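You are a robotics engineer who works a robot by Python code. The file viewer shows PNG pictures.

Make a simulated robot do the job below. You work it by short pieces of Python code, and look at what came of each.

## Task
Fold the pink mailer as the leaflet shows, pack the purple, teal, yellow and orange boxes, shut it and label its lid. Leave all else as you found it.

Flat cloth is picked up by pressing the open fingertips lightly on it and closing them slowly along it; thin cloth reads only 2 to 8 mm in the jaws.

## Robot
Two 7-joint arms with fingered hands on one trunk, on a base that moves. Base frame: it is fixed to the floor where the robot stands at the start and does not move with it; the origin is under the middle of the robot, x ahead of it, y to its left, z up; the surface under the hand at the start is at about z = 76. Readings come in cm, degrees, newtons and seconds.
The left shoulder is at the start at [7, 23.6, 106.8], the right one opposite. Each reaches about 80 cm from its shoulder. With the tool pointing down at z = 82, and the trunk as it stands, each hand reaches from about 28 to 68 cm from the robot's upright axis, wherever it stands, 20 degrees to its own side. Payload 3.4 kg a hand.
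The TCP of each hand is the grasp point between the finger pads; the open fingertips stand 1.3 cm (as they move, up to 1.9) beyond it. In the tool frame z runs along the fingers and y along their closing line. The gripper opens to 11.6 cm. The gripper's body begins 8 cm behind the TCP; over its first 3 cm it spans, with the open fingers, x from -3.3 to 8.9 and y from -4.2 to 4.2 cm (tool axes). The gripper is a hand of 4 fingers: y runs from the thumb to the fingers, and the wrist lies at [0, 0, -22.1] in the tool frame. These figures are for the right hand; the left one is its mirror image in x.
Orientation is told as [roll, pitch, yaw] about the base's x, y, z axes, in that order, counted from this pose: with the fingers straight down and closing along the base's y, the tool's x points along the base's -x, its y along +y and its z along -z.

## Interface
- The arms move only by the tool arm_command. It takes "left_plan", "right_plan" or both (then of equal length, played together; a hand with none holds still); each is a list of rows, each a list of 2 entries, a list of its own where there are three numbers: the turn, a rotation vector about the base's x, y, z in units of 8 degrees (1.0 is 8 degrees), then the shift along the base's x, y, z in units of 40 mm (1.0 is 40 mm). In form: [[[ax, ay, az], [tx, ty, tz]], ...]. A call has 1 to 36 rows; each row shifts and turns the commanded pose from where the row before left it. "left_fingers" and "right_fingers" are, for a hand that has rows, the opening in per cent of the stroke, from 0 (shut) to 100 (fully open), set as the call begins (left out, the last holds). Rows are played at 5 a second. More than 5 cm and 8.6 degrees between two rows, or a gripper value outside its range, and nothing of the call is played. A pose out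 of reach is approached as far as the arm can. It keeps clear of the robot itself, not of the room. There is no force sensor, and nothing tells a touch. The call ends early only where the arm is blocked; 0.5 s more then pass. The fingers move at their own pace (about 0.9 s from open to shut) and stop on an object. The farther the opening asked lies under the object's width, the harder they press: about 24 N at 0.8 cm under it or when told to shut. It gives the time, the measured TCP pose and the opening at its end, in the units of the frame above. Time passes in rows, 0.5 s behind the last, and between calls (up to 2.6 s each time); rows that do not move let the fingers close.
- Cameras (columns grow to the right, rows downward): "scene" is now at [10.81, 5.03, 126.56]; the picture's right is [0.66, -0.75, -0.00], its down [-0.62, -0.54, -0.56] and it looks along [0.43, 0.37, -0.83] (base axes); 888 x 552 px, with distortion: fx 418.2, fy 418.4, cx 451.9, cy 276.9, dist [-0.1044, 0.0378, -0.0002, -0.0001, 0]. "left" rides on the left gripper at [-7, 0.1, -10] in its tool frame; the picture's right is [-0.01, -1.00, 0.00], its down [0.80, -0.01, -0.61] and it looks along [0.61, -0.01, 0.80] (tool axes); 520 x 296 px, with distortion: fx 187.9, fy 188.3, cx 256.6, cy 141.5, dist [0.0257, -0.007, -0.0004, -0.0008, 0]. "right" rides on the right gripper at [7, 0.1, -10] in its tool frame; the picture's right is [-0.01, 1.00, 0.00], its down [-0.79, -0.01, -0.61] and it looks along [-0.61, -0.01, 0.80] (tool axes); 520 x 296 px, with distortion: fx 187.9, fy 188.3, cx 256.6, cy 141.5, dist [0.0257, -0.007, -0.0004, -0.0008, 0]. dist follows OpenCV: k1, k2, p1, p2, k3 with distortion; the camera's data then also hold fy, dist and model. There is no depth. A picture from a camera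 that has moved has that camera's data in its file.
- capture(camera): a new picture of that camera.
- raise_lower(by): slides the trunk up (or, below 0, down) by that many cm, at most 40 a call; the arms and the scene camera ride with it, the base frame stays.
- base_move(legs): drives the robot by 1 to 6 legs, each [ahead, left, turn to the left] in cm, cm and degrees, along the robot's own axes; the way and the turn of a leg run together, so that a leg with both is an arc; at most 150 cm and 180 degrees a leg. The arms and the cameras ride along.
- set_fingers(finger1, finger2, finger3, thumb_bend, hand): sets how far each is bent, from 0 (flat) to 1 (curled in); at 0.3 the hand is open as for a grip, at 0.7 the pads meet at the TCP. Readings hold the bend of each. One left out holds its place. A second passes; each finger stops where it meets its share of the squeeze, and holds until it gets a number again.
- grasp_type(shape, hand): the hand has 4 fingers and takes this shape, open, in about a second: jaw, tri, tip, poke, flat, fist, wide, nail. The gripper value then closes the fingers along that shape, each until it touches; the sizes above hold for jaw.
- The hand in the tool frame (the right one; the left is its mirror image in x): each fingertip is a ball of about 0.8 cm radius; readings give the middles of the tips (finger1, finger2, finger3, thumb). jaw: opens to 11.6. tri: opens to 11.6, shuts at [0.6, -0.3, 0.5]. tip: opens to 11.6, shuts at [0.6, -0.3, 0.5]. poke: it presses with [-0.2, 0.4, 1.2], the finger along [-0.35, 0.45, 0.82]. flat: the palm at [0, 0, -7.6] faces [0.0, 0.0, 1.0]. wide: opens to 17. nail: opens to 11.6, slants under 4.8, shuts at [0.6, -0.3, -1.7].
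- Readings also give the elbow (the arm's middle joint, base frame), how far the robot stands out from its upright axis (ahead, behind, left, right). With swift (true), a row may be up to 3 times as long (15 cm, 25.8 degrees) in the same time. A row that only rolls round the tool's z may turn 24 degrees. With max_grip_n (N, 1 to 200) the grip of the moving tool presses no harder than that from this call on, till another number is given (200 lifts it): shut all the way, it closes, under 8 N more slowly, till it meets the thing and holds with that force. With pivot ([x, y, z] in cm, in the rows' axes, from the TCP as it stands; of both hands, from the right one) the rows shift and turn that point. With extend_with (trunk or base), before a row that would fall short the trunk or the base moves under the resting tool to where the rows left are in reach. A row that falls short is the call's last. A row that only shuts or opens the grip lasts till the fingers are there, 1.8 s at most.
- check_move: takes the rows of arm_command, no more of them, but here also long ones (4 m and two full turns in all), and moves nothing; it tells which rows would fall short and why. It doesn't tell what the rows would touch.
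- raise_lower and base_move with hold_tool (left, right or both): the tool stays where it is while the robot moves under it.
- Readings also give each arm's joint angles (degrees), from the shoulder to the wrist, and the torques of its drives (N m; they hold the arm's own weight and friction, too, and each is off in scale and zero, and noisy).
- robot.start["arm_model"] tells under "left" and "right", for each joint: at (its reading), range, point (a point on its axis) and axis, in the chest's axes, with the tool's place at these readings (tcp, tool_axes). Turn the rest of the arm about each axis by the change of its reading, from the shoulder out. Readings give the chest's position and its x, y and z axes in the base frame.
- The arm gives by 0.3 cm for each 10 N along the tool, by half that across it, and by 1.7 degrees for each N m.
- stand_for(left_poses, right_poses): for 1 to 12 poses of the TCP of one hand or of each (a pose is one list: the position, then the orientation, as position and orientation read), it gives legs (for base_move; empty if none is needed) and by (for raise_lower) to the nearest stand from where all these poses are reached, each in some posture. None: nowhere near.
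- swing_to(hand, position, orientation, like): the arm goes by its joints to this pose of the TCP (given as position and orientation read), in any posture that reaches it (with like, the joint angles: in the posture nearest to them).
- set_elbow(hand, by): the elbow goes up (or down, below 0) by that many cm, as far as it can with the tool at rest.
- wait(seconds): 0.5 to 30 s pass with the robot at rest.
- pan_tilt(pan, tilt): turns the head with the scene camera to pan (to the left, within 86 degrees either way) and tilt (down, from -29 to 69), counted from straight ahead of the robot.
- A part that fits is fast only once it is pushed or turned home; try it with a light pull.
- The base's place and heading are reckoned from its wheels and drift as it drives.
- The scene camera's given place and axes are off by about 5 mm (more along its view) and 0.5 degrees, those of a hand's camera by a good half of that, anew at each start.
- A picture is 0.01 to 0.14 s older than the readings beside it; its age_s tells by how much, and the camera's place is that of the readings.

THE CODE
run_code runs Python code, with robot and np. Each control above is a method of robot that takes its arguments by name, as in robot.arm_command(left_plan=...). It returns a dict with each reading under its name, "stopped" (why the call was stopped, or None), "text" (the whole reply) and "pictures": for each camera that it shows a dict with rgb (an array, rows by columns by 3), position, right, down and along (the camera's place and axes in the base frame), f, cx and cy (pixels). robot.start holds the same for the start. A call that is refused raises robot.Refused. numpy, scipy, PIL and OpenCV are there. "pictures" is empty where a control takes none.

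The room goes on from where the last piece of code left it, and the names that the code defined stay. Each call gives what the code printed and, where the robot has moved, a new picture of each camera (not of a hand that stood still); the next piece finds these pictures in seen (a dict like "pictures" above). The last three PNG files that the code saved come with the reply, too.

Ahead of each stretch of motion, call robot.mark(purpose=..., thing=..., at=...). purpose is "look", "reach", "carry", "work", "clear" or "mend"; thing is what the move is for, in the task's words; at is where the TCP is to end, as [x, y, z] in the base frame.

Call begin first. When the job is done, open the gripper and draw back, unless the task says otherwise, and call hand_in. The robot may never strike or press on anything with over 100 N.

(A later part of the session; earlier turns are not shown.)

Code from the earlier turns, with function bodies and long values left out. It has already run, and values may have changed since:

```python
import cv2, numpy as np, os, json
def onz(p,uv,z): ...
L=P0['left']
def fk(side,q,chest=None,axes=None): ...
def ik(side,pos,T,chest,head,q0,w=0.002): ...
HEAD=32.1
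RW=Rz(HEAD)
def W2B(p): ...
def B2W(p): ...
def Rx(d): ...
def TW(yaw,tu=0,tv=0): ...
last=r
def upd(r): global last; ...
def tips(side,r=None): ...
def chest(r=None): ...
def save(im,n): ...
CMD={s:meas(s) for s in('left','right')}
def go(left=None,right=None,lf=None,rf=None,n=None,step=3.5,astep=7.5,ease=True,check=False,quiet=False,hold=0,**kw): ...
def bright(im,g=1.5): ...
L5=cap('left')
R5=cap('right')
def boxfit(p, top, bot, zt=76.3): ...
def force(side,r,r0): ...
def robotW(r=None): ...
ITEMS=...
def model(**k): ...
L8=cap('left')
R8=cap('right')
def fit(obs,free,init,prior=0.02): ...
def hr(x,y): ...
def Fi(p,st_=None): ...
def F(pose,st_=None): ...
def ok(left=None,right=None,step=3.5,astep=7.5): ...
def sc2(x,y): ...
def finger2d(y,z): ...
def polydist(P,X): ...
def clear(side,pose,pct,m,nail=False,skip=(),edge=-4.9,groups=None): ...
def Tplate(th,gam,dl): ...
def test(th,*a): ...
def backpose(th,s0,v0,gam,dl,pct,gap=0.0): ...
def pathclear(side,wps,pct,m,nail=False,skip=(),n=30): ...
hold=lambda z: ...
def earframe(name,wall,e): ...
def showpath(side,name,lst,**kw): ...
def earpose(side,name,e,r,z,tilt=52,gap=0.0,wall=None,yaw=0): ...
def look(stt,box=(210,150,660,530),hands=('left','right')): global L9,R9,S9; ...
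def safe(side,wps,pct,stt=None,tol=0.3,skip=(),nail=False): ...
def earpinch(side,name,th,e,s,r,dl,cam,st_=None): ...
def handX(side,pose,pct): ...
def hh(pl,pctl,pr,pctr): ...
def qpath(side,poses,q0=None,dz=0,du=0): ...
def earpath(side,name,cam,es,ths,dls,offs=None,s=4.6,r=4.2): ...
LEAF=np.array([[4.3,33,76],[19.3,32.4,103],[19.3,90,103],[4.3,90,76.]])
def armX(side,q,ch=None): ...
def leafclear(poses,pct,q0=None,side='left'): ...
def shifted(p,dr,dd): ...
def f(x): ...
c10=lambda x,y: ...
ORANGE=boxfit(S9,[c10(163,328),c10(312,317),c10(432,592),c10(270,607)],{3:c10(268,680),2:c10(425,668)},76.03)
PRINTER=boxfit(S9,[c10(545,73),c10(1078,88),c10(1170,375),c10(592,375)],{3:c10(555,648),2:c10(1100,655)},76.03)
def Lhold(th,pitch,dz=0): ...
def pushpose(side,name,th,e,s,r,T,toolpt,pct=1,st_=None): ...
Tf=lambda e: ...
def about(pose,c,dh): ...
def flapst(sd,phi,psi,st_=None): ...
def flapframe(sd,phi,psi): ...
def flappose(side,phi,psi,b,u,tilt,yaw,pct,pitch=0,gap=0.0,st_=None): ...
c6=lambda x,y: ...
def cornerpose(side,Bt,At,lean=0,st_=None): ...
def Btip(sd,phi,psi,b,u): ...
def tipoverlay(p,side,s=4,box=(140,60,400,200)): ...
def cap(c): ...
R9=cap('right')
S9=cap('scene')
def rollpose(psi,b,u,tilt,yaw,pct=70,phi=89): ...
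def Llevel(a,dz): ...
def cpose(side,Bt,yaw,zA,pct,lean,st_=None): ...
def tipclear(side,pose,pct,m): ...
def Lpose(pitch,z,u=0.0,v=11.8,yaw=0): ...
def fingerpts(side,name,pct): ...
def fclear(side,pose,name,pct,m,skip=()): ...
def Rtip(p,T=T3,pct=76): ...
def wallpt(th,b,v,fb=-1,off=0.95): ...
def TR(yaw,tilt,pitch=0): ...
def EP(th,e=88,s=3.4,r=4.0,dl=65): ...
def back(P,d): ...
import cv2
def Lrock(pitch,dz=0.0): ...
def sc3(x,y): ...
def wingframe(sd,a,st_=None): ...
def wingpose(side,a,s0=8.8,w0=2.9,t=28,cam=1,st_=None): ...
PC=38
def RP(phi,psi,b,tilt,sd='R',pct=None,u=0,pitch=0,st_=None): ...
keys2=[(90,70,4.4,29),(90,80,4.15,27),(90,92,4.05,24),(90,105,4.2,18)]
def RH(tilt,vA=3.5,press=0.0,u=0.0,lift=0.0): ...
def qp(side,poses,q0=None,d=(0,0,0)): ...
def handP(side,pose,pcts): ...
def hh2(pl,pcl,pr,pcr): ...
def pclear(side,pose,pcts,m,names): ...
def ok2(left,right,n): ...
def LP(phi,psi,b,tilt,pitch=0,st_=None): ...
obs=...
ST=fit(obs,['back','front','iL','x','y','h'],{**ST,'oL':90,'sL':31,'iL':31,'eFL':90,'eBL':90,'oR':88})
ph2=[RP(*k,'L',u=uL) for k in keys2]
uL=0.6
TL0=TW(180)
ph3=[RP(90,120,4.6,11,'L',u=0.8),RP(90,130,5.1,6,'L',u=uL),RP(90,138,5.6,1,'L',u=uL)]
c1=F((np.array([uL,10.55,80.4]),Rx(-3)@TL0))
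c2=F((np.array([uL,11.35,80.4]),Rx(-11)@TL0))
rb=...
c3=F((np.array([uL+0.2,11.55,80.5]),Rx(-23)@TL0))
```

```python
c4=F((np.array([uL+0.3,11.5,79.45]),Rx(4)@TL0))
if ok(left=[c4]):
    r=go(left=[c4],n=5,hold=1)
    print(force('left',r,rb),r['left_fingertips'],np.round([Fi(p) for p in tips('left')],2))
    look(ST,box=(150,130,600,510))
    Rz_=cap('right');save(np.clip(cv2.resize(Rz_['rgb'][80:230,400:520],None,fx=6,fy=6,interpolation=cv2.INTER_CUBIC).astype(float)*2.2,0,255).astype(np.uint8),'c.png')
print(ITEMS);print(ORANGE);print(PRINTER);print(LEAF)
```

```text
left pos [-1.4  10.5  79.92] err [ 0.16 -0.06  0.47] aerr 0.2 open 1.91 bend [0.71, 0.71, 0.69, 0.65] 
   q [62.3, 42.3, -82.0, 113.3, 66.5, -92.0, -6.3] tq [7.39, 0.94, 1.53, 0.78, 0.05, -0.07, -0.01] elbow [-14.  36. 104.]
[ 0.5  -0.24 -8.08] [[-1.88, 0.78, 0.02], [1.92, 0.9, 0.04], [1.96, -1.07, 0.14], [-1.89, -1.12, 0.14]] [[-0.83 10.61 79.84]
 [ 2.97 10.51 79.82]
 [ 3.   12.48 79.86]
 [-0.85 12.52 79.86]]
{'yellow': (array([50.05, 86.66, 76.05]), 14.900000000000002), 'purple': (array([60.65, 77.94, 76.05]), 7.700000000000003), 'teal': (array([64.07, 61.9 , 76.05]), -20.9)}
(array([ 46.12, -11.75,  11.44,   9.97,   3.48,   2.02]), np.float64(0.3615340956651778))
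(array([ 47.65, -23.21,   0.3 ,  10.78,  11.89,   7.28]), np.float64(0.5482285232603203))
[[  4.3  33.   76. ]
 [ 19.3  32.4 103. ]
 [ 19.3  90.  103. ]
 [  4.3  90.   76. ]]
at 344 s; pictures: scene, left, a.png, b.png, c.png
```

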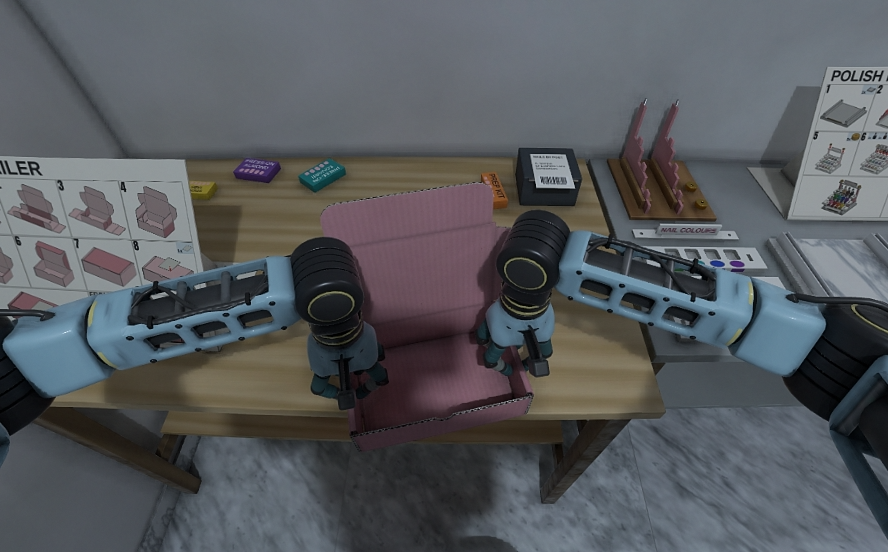

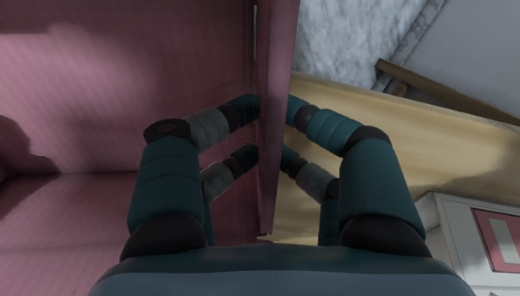

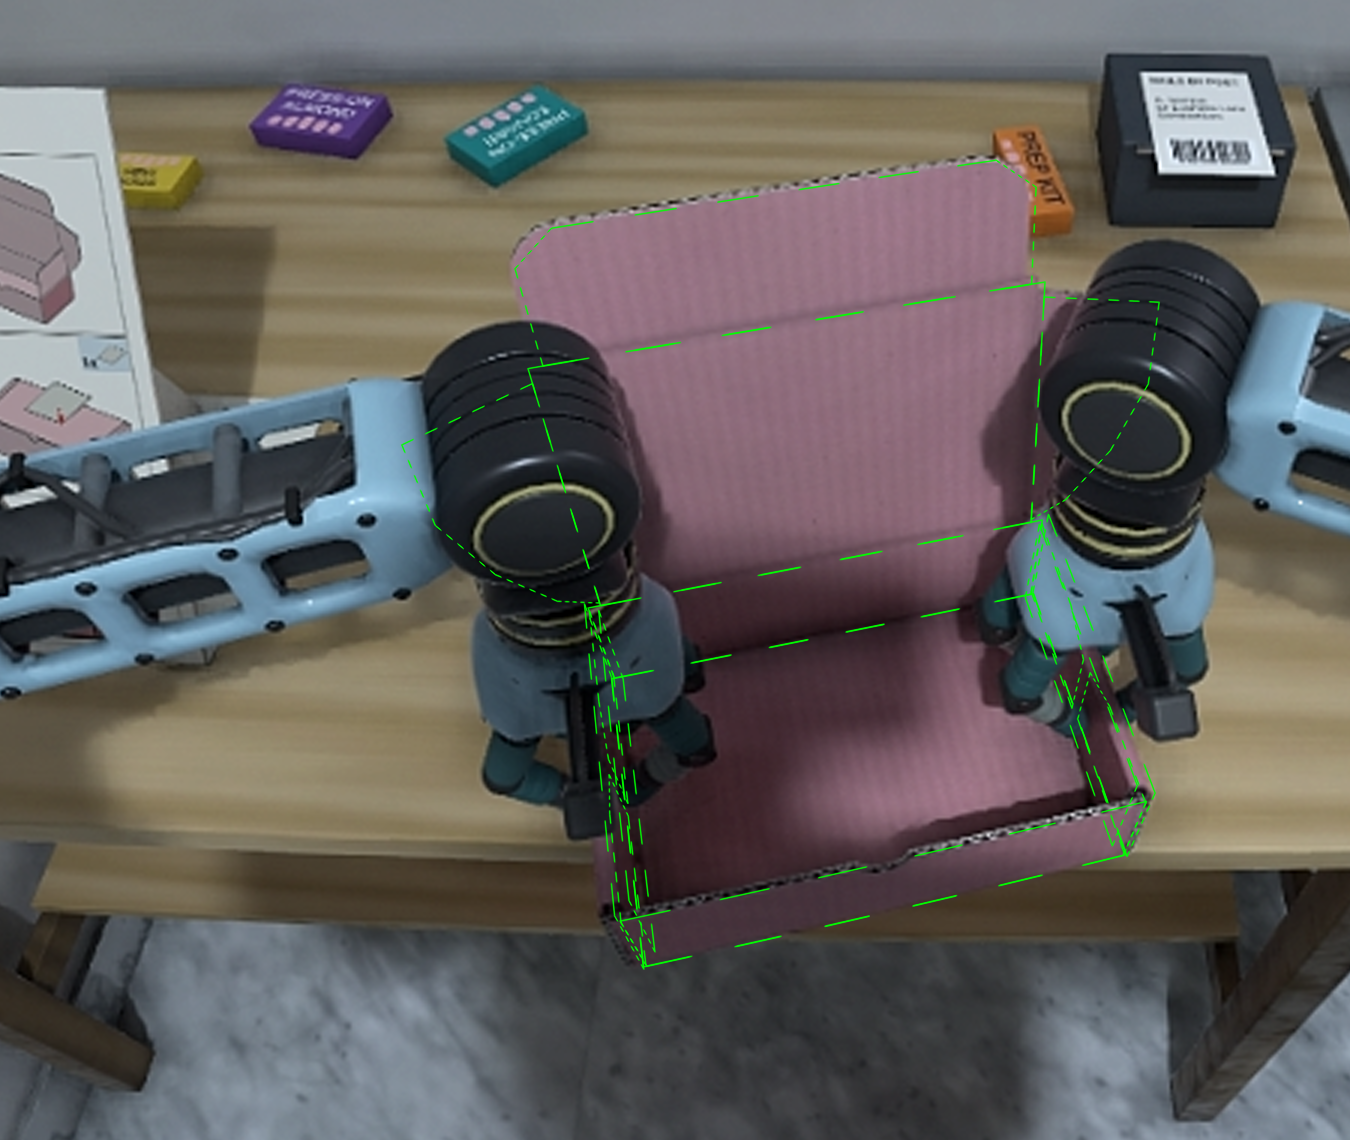

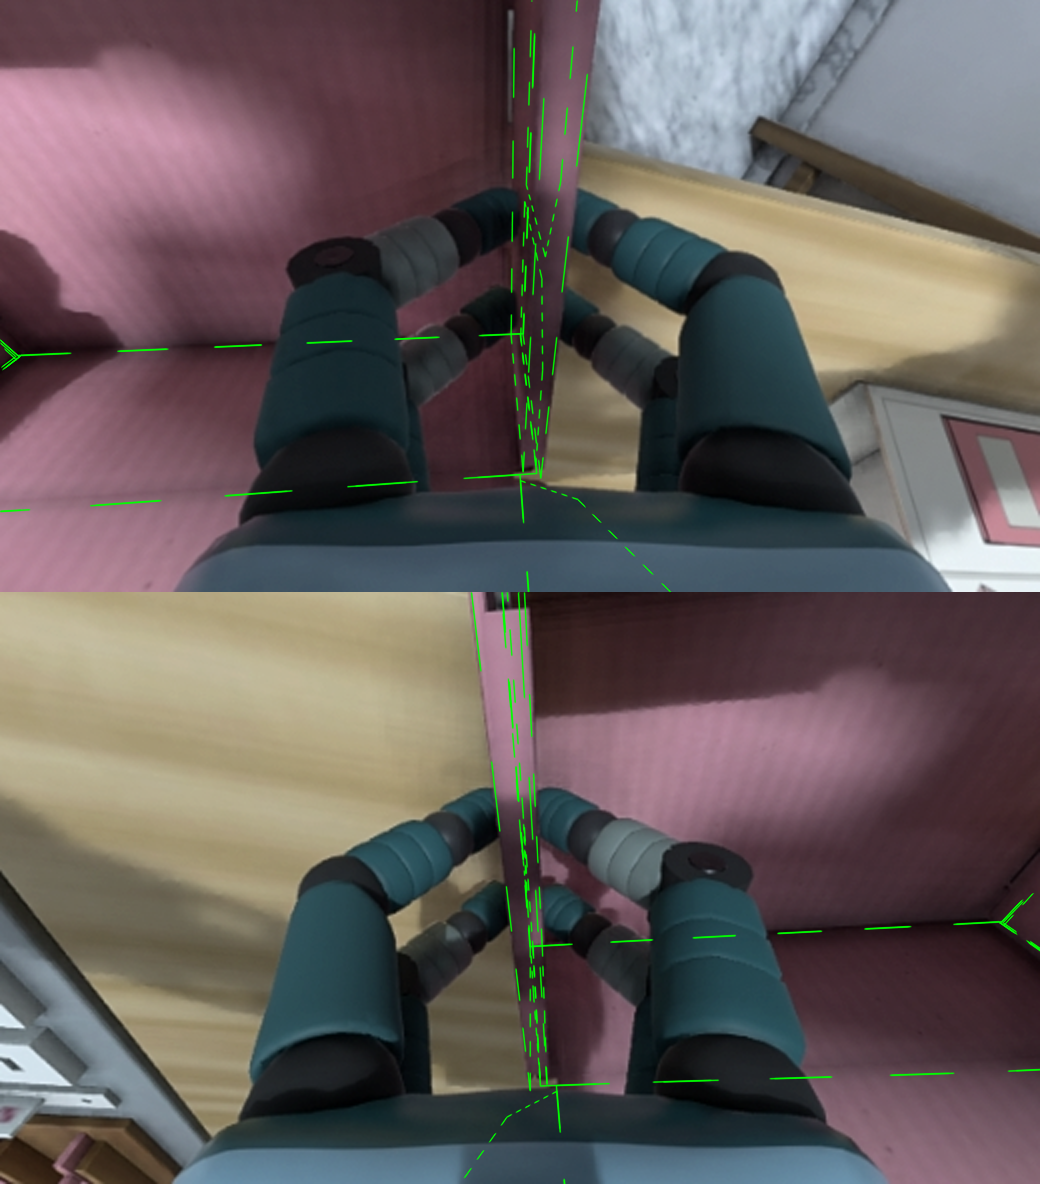

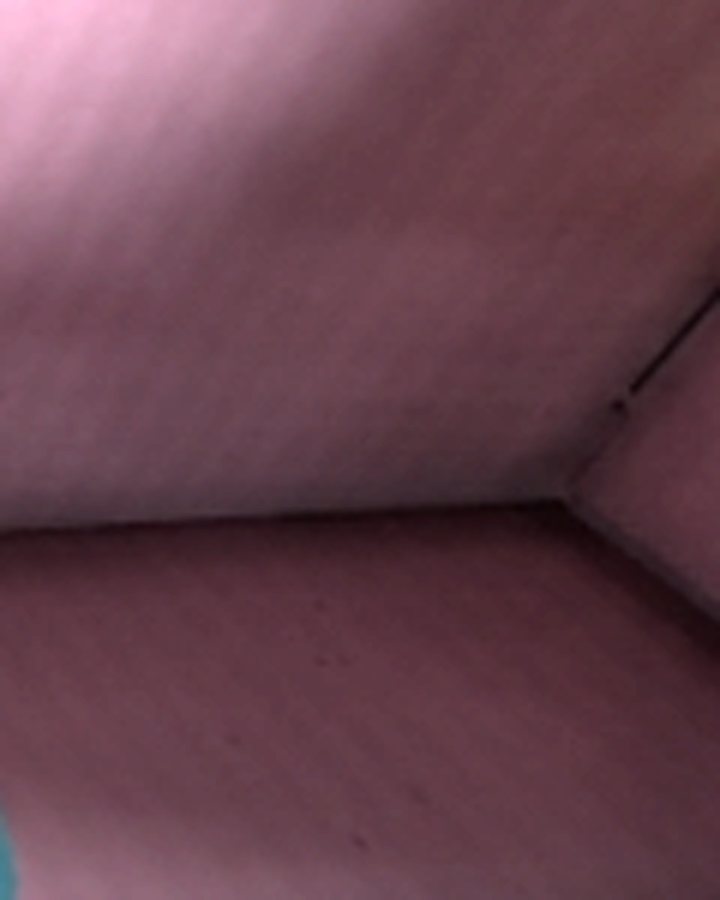

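```python
import inspect, time
look(ST,box=(150,130,600,510))
save(bright(S9['rgb']) if False else S9['rgb'],'c.png')
print(last['text'][:2500])
```

```text
clock: 344.4
left_position: [20.39, 28.44, 79.92]
left_orientation: [-4.1, 0.1, -146.3]
left_opening: 1.91
left_shape: jaw
left_bend: [0.71, 0.71, 0.69, 0.65]
left_fingertips: [[-1.88, 0.78, 0.02], [1.92, 0.9, 0.04], [1.96, -1.07, 0.14], [-1.89, -1.12, 0.14]]
left_joint angles: [62.3, 42.3, -82.0, 113.3, 66.5, -92.0, -6.3]
left_joint torques: [7.39, 0.94, 1.53, 0.78, 0.05, -0.07, -0.01]
left_elbow: [-0.14, 48.45, 104.28]
right_position: [32.14, 8.53, 80.05]
right_orientation: [0.1, 0.4, 29.6]
right_opening: 1.12
right_shape: jaw
right_bend: [0.69, 0.68, 0.71, 0.67]
right_fingertips: [[1.88, 1.06, 0.41], [-1.95, 1.2, 0.13], [-1.87, -0.64, 0.31], [1.87, -0.81, 0.31]]
right_joint angles: [63.3, 32.0, -79.9, 100.9, 67.3, -89.7, -32.6]
right_joint torques: [9.18, 1.43, 3.72, 1.26, -0.03, -0.5, 0.0]
right_elbow: [27.73, -21.94, 103.43]
left joints allow a turn about the tool's z of: [170.0, -190.0]
trunk travel left (down, up): [-64.9, 29.1]
robot x, y, heading: [-11.97, 2.14, 19.7]
stands out: [48.4, 26.3, 46.3, 42.2]
chest position: [-11.82, 1.96, 114.27]
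chest axes: [[0.9397, 0.342, -0.0012], [-0.342, 0.9397, -0.0002], [0.001, 0.0006, 1.0]]
head pan, tilt: [0.1, 49.9]
at 344 s; pictures: a.png, b.png, c.png
```

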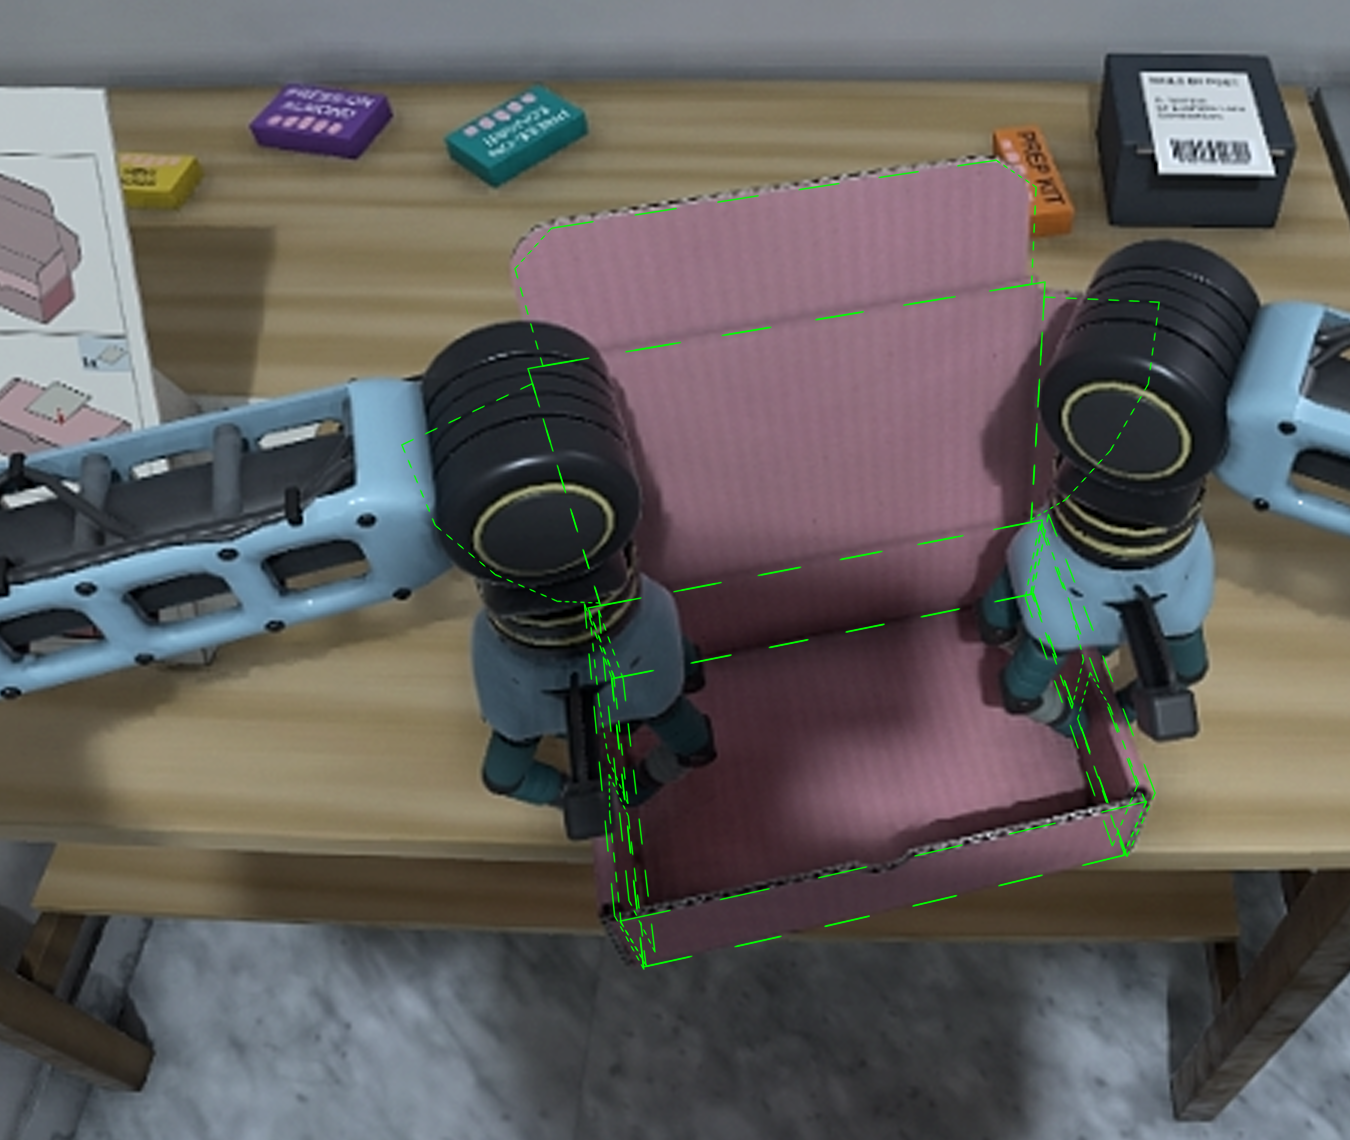

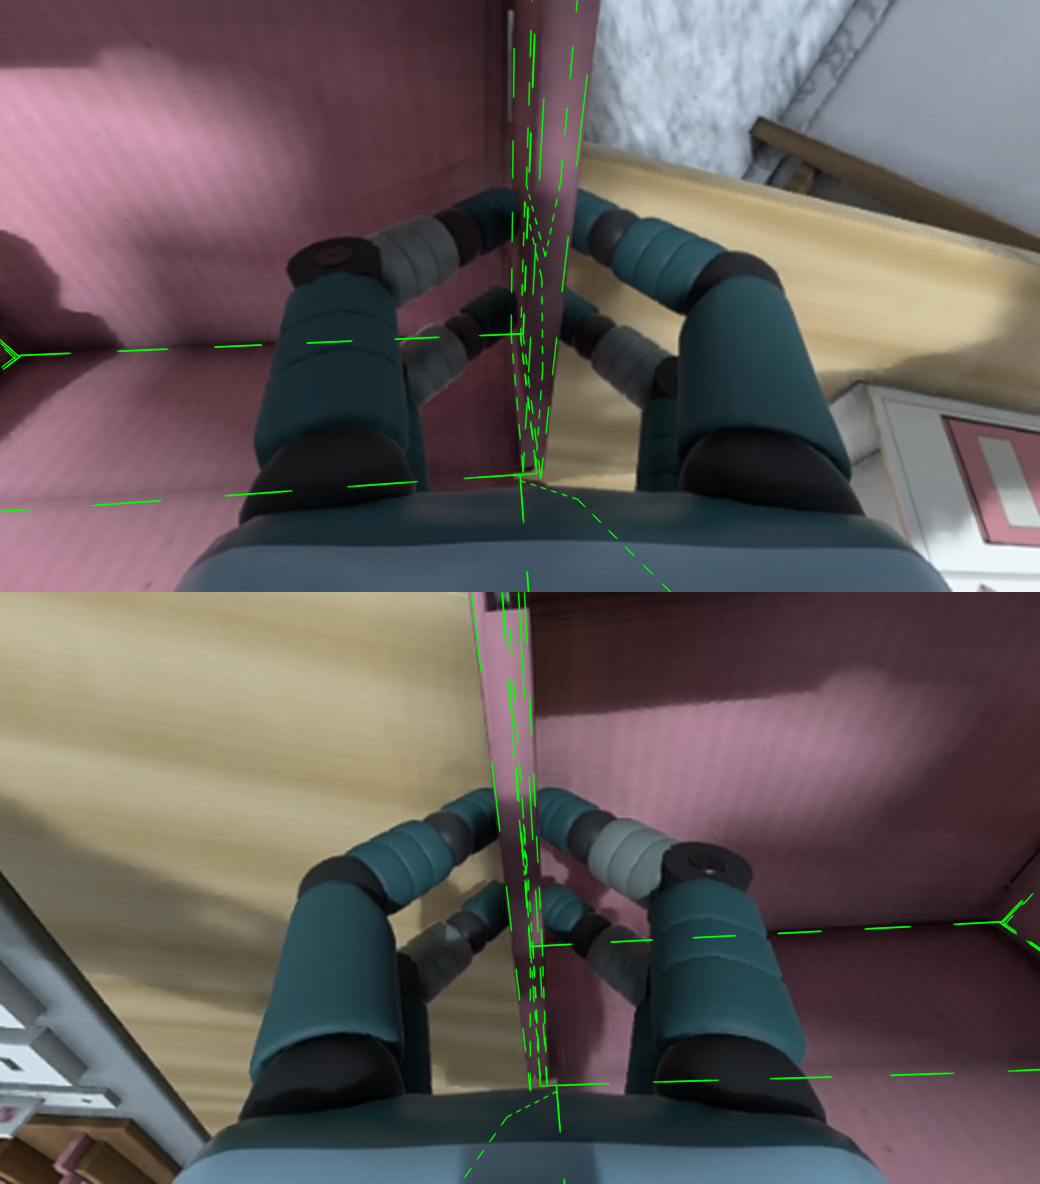

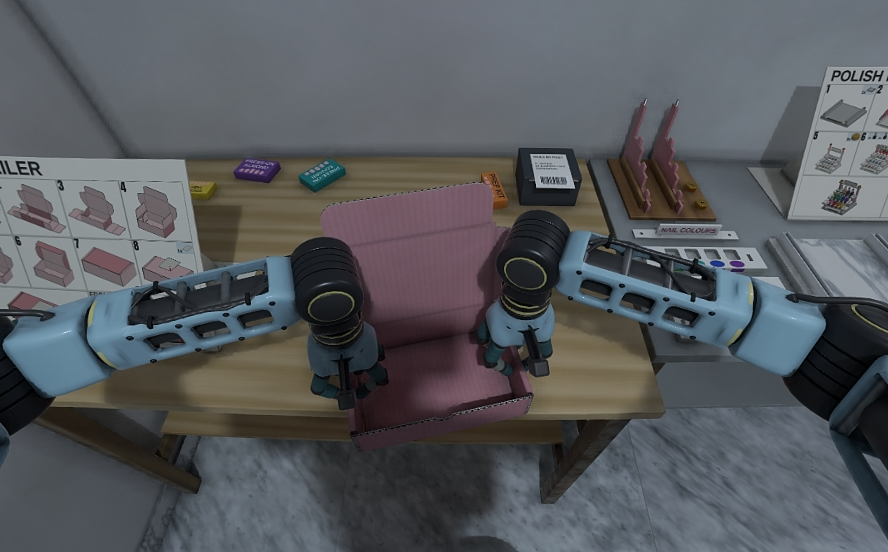

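```python
for k,(p,y) in ITEMS.items(): print(k,B2W(p).round(1),y-HEAD)
from PIL import Image
def zoom(pic,box,s=8,name='a.png'):
    im=Image.fromarray(pic['rgb']).crop(box).resize(((box[2]-box[0])*s,(box[3]-box[1])*s),Image.BICUBIC);im.save(name)
zoom(S9,(180,150,355,205),8,'a.png')
zoom(S9,(0,300,700,552),2,'b.png')
```

```text
yellow [45.8 55.7 76. ] -4.300000000000001
purple [52.9 44.  76. ] -11.5
teal [50.9 27.7 76. ] -40.1
at 344 s; pictures: a.png, b.png
```

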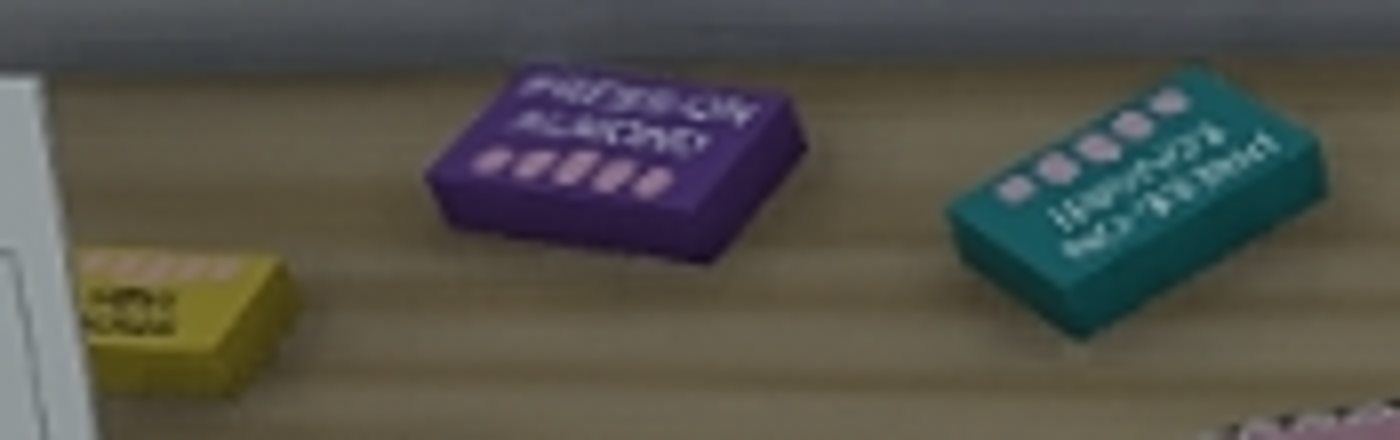

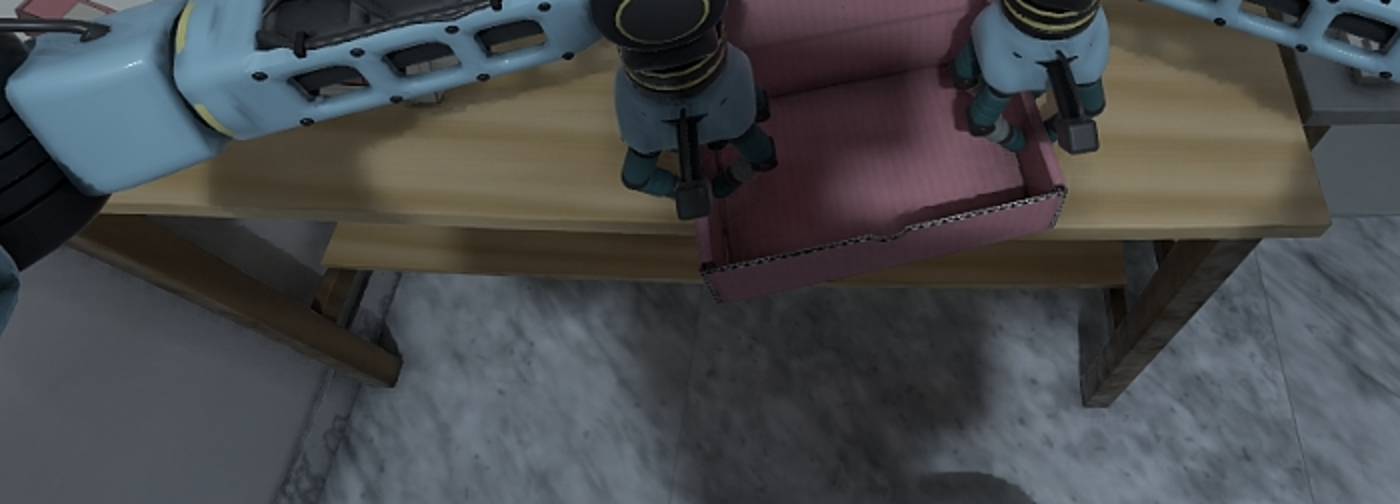

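```python
z8=lambda *P:[np.array([180+(x+.5)/8-.5,150+(y+.5)/8-.5]) for x,y in P]
print('purple',boxfit(S9,z8((527,63),(790,93),(697,213),(425,178)),dict(zip((1,2,3),z8((808,150),(710,265),(445,228)))),76.03))
print('teal',boxfit(S9,z8((1200,63),(1320,142),(1072,290),(945,208)),dict(zip((1,2,3),z8((1328,195),(1085,341),(962,258)))),76.03))
for p in z8((283,256),(218,352)): print('yellow corner',B2W(onz(S9,p,77.63)))
print(B2W(onz(S9,z8((235,398))[0],76.03)))
z2=lambda x,y:np.array([x/2,300+y/2])
for nm,p,z in [('legR foot',z2(1110,405),0),('legR foot',z2(1083,405),0),('legL foot',z2(395,385),0),('legL foot b',z2(402,358),0),('base front',z2(975,473),10),('base front',z2(975,473),20),('base front',z2(975,473),30),('table edge',z2(110,205),76),('table edge',z2(1325,225),76)]:
    print(nm,B2W(onz(S9,p,z)))
for z in (10,15,20,25,30): print(z,B2W(onz(S9,z2(322,267),z)),B2W(onz(S9,z2(1125,287),z)))
print('table back',[B2W(onz(S9,p,76.03)) for p in z8((100,78),(900,62))])
```

```text
purple (array([ 53.43,  43.87, -11.7 ,   5.82,   9.04,   1.86]), np.float64(0.5141592591681956))
teal (array([ 51.38,  27.45, -40.23,   8.97,   5.91,   1.82]), np.float64(0.541411156254469))
yellow corner [48.14 51.97 77.63]
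yellow corner [43.81 52.13 77.63]
[43.75 52.32 76.03]
legR foot [ -1.3  -33.96   0.  ]
legR foot [ -1.28 -29.93   0.  ]
legL foot [-1.62 74.27  0.  ]
legL foot b [ 2.31 74.64  0.  ]
base front [-11.66 -12.89  10.  ]
base front [-12.93 -12.16  20.  ]
base front [-14.2  -11.43  30.  ]
table edge [-4.63 58.09 76.  ]
table edge [ -3.97 -34.61  76.  ]
10 [12.55 86.71 10.  ] [ 13.08 -36.    10.  ]
15 [10.94 83.08 15.  ] [ 11.45 -34.71  15.  ]
20 [ 9.34 79.45 20.  ] [  9.83 -33.41  20.  ]
25 [ 7.73 75.83 25.  ] [  8.2  -32.12  25.  ]
30 [ 6.13 72.2  30.  ] [  6.57 -30.83  30.  ]
table back [array([59.59, 63.53, 76.03]), array([59.8 , 37.25, 76.03])]
at 344 s; pictures: none, as the robot has not moved
```

```python
robot.mark(purpose='look',thing='room for the base under the table',at=W2B(CMD['right'][0]).tolist())
r=upd(robot.pan_tilt(pan=0,tilt=69))
SD=cap('scene'); zoom(SD,(0,0,888,552),2,'a.png')
print(B2W(SD['position']))
```

```text
[-29.71  -3.79 132.45]
at 346 s; pictures: scene, a.png
```

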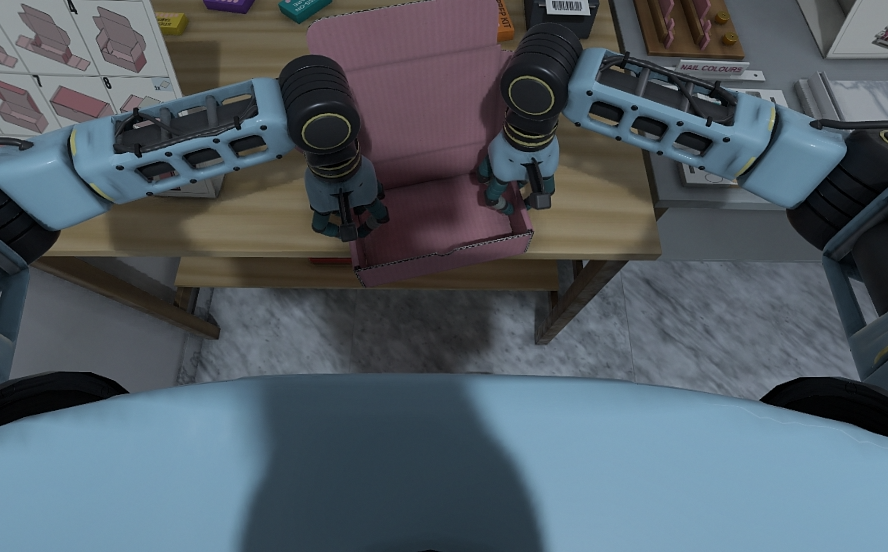

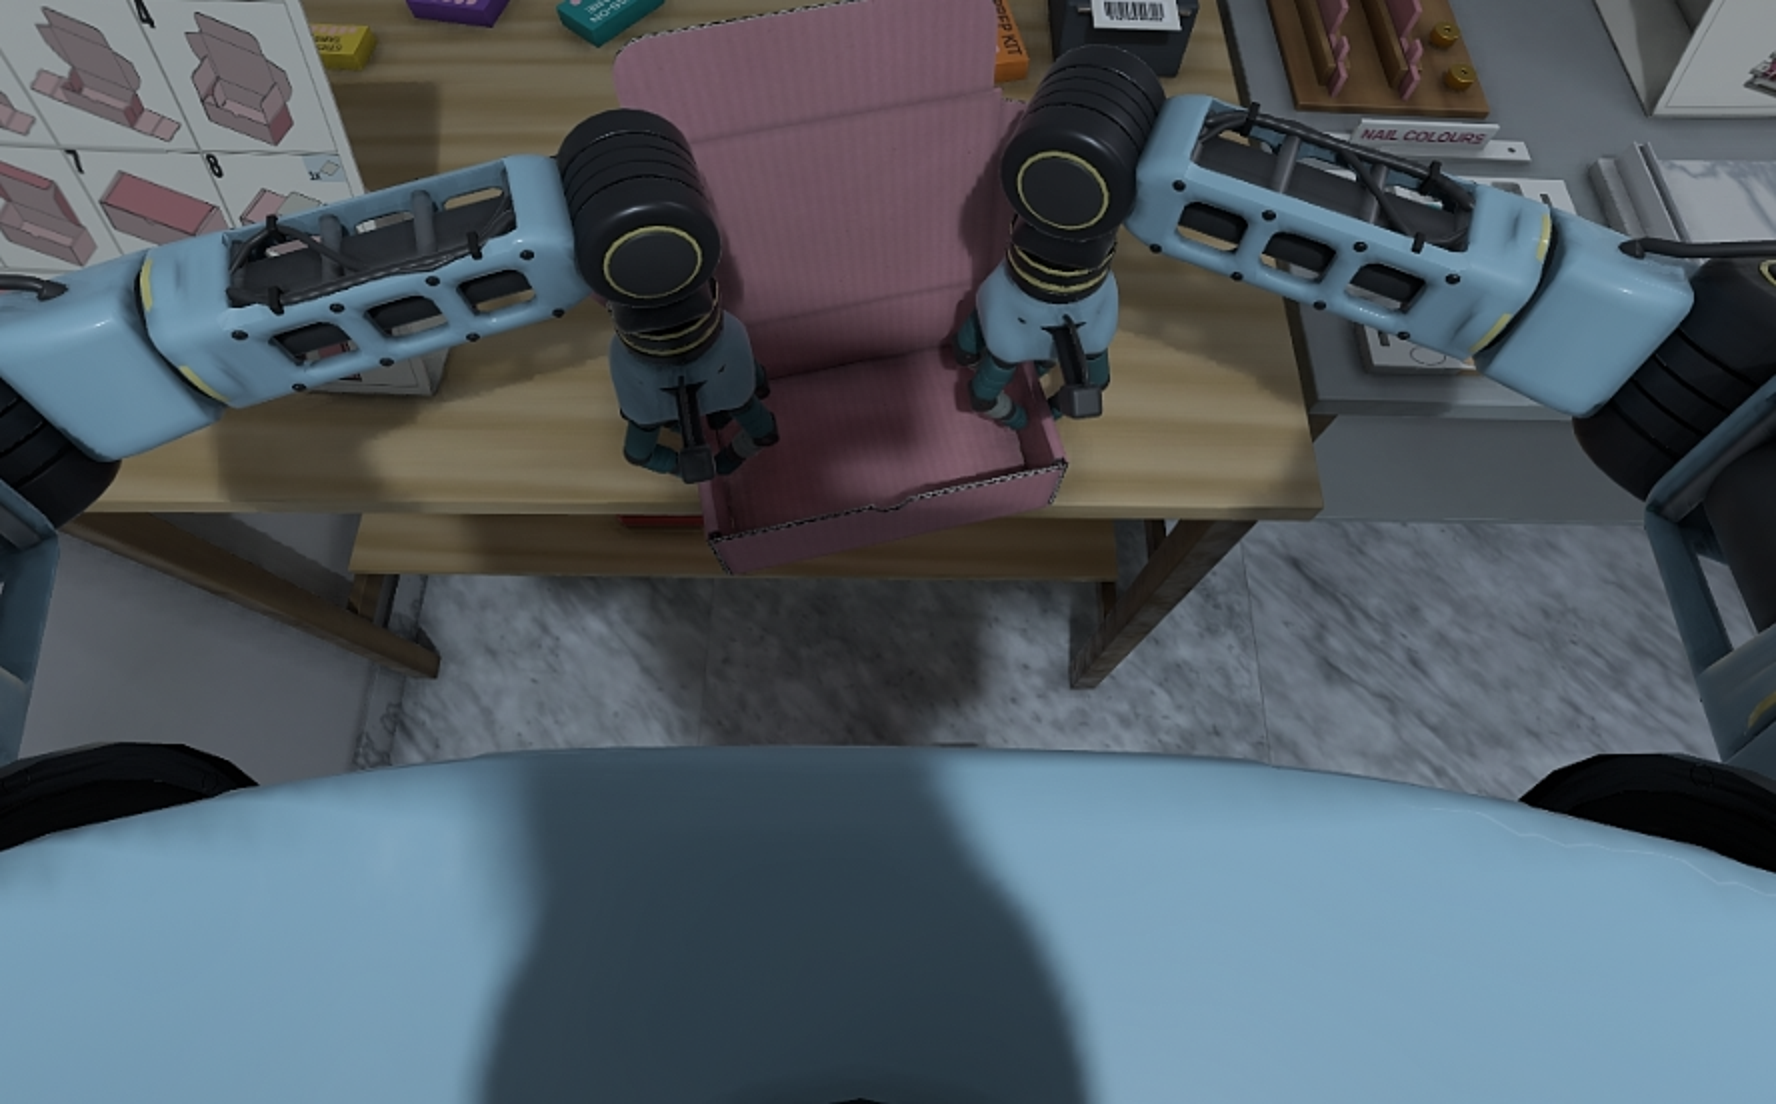

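```python
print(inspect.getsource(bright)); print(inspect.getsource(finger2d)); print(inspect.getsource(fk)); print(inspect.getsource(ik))
im=np.clip(S9['rgb'][440:552,280:620].astype(float)*2.2,0,255).astype(np.uint8)
Image.fromarray(im).resize((340*4,112*4),Image.BICUBIC).save('a.png')
zoom(SD,(160,230,580,380),3,'b.png')
for pct in (0,30,40,55,65,80,90,100): print(pct,np.round(finger2d(0.8+5.8*pct/100,0.5),1).tolist())
c,ax=chest()
for q4 in (2,10,20,30):
    p,T,pts=fk('left',np.array([0,0,0,q4,0,0,0.]),c,ax);print(q4,np.linalg.norm(pts[5]-pts[1]).round(2),np.linalg.norm(pts[3]-pts[1]).round(2),np.linalg.norm(pts[5]-pts[3]).round(2))
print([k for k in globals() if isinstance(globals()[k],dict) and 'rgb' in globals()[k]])
```

```text
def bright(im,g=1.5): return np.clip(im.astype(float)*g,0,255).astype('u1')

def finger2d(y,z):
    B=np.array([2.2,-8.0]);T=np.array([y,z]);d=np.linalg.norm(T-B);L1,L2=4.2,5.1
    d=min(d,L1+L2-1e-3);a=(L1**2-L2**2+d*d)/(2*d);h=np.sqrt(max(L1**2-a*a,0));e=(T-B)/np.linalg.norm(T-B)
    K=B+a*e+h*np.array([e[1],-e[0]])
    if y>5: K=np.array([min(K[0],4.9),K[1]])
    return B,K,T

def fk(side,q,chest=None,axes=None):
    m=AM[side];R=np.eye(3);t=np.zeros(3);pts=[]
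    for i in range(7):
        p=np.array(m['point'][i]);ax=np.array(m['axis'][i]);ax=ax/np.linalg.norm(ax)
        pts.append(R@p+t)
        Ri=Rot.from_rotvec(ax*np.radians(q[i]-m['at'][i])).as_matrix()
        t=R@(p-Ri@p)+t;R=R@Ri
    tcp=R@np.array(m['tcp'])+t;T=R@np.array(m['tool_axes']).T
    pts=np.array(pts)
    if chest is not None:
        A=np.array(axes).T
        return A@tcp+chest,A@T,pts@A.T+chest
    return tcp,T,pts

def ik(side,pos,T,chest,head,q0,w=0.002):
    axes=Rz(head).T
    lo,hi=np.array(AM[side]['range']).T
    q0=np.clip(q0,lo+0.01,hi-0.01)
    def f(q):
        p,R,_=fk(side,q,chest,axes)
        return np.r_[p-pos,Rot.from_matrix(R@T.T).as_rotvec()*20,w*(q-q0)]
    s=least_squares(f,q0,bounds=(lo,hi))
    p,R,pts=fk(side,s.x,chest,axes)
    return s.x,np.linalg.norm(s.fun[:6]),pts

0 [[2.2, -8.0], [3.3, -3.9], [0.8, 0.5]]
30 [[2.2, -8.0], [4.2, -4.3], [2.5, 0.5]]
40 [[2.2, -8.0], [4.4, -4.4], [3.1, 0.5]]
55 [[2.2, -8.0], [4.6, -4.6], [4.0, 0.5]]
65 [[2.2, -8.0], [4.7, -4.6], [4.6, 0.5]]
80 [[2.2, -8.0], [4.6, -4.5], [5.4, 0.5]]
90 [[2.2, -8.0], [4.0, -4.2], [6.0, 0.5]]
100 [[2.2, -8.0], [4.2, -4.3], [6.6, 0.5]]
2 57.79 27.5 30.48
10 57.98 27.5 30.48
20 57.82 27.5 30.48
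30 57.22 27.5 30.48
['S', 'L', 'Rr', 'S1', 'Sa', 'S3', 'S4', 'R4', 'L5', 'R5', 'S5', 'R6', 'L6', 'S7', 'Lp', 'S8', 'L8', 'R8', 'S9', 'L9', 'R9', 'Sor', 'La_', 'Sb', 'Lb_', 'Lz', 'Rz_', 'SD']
at 346 s; pictures: a.png, b.png
```

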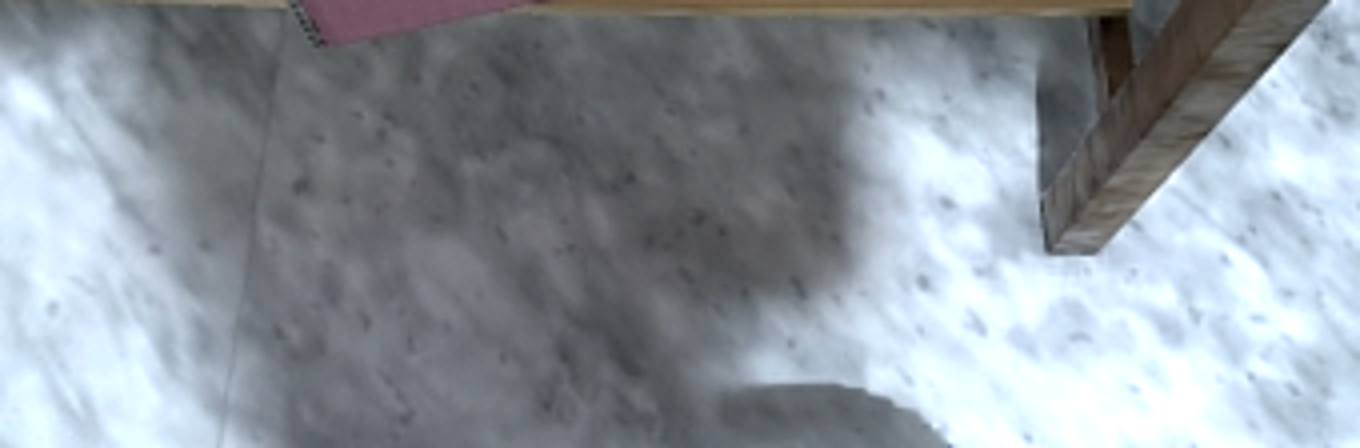

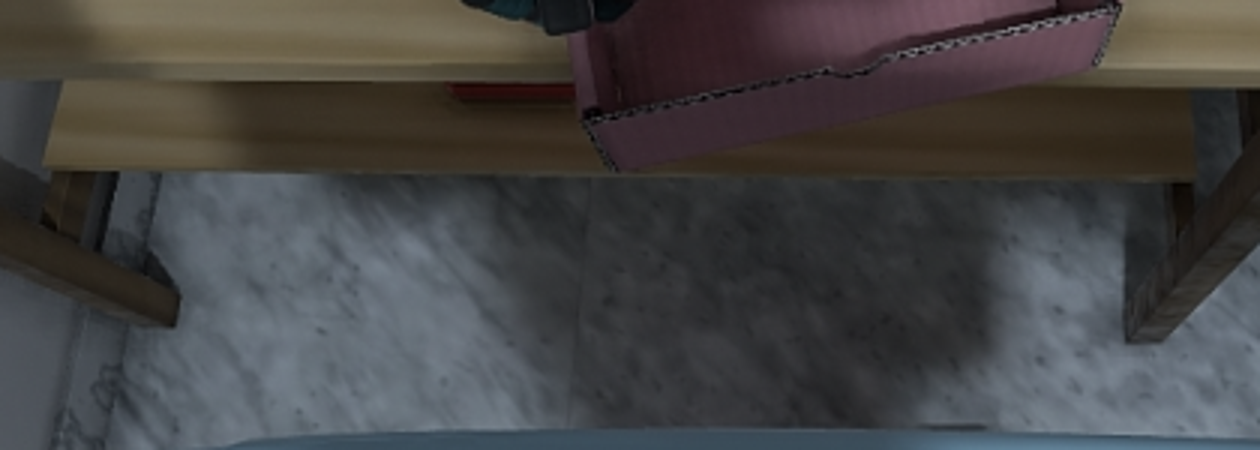

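```python
for k in ['S','L','Rr','S1','Sa','S3','S4','R4','L5','R5','S5','R6','L6','S7','Lp','S8','L8','R8','Sor','La_','Sb','Lb_','Lz','Rz_']:
    p=globals()[k];print(k,B2W(p['position']).round(),(np.array(p['along'])@RW).round(2),(np.array(p['down'])@RW).round(2))
ims=[globals()[k]['rgb'] for k in ['L','Rr','R4','L5','R5','R6','L6','Lp','L8','R8','La_','Lb_'] if globals()[k]['rgb'].shape[0]==296]
save(np.vstack([np.hstack(ims[i:i+3]) for i in range(0,len(ims)-2,3)]),'a.png')
```

```text
S [-18.  -8. 127.] [ 0.52  0.21 -0.83] [-0.77 -0.31 -0.56]
L [ 22.  19. 100.] [-0.58  0.19 -0.79] [-0.75  0.25  0.61]
Rr [ -3. -18. 102.] [ 0.57 -0.21 -0.79] [ 0.75 -0.27  0.61]
S1 [-20.  -3. 127.] [ 0.33  0.45 -0.83] [-0.49 -0.66 -0.56]
Sa [-28.  -4. 135.] [ 0.64  0.01 -0.76] [-0.76 -0.01 -0.64]
S3 [-17.  -7. 127.] [ 0.63  0.14 -0.77] [-0.75 -0.17 -0.64]
S4 [-17.  -7. 127.] [ 0.63  0.14 -0.77] [-0.75 -0.17 -0.64]
R4 [  7. -15.  95.] [-0.13  0.59 -0.8 ] [-0.17  0.78  0.6 ]
L5 [ 0. 16. 95.] [ 0.14 -0.59 -0.8 ] [ 0.19 -0.77  0.61]
R5 [  7. -15.  95.] [-0.13  0.59 -0.8 ] [-0.17  0.78  0.6 ]
S5 [-17.  -7. 127.] [ 0.63  0.14 -0.77] [-0.75 -0.17 -0.64]
R6 [  7. -13.  86.] [-0.06  0.61 -0.79] [-0.22  0.77  0.6 ]
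L6 [17. 18. 88.] [ 0.14 -0.59 -0.8 ] [ 0.19 -0.78  0.6 ]
S7 [-17.  -7. 128.] [ 0.63  0.14 -0.77] [-0.75 -0.17 -0.64]
Lp [-7.  9. 88.] [ 0.51  0.1  -0.85] [0.84 0.16 0.52]
S8 [-27.  -4. 127.] [ 0.64  0.01 -0.77] [-0.77 -0.01 -0.64]
L8 [ 2. 28. 88.] [-0.01 -0.61 -0.8 ] [ 0.04 -0.79  0.61]
R8 [  2. -31.  87.] [-0.04  0.6  -0.8 ] [0.02 0.8  0.6 ]
Sor [-28.  -4. 135.] [ 0.64  0.01 -0.76] [-0.76 -0.01 -0.64]
La_ [-7.  9. 88.] [ 0.51  0.1  -0.85] [0.84 0.16 0.52]
Sb [-28.  -4. 135.] [ 0.64  0.01 -0.76] [-0.76 -0.01 -0.64]
Lb_ [-7.  9. 88.] [ 0.51  0.1  -0.85] [0.84 0.16 0.52]
Lz [-8.  9. 88.] [ 0.63  0.13 -0.77] [0.76 0.14 0.64]
Rz_ [ -4. -14.  90.] [ 0.59  0.1  -0.8 ] [0.79 0.13 0.6 ]
at 346 s; pictures: a.png
```

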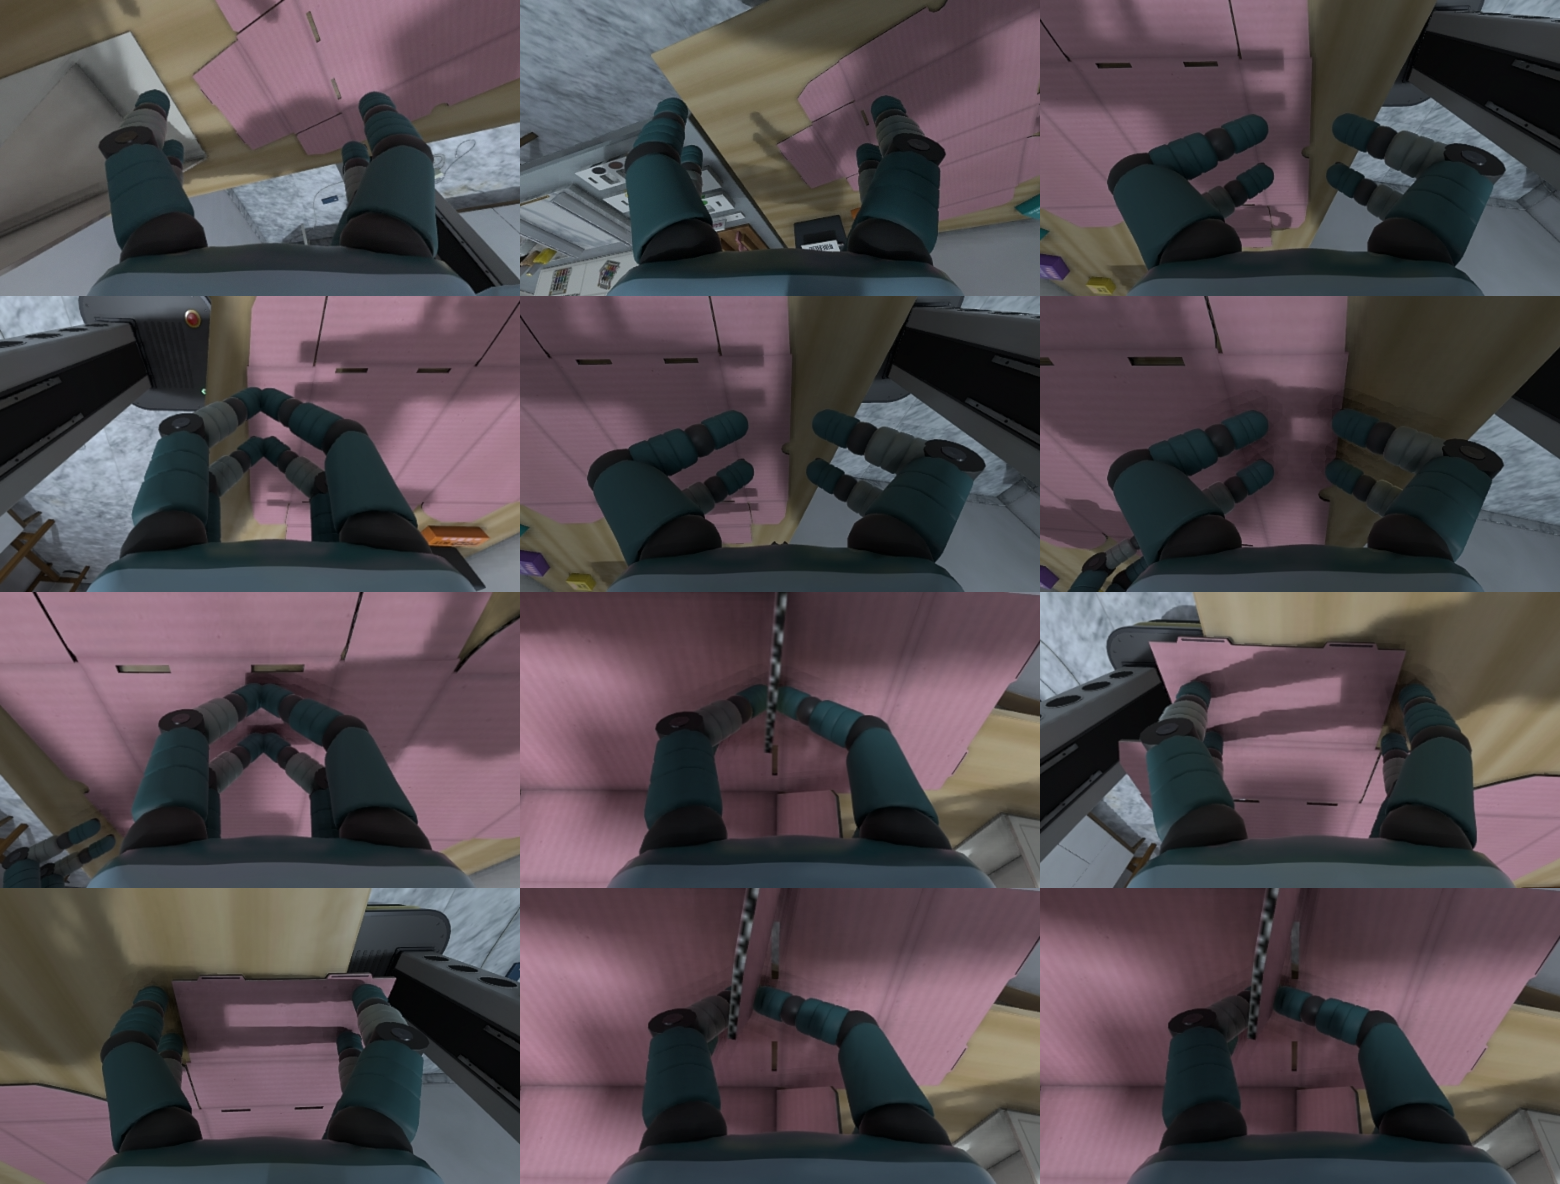

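```python
A=np.hstack([bright(L8['rgb'][:200,:200],1.8),bright(R8['rgb'][:200,320:],1.8)])
B=np.hstack([bright(L5['rgb'][:200,:220][:,20:],1.8),bright(R5['rgb'][:200,320:],1.8)])
Image.fromarray(np.vstack([A,B])).resize((1600,1600),Image.BICUBIC).save('a.png')
for k in ('S8','L8','R8','S5','L5','R5'): print(k,B2W(globals()[k]['position']).round(1))
print(B2W(S9['position']),robotW())
print('floor thing',B2W(onz(L,(330,198),0)),B2W(onz(L,(455,150),0)),'stool',B2W(onz(L5,(30,225),0)),B2W(onz(L5,(85,280),0)))
```

```text
S8 [-27.4  -3.8 127.3]
L8 [ 1.7 28.4 87.5]
R8 [  2.5 -30.7  87.3]
S5 [-17.1  -6.8 127.4]
L5 [ 0.1 16.4 95.5]
R5 [  7.4 -15.5  94.9]
[-27.49  -3.76 134.71] (array([-40.61,  -3.69]), 0.49999999999999645)
floor thing [-128.93    2.25    0.  ] [-100.52  -83.31    0.  ] stool [-167.05 -199.43    0.  ] [-159.62 -345.35    0.  ]
at 346 s; pictures: a.png
```

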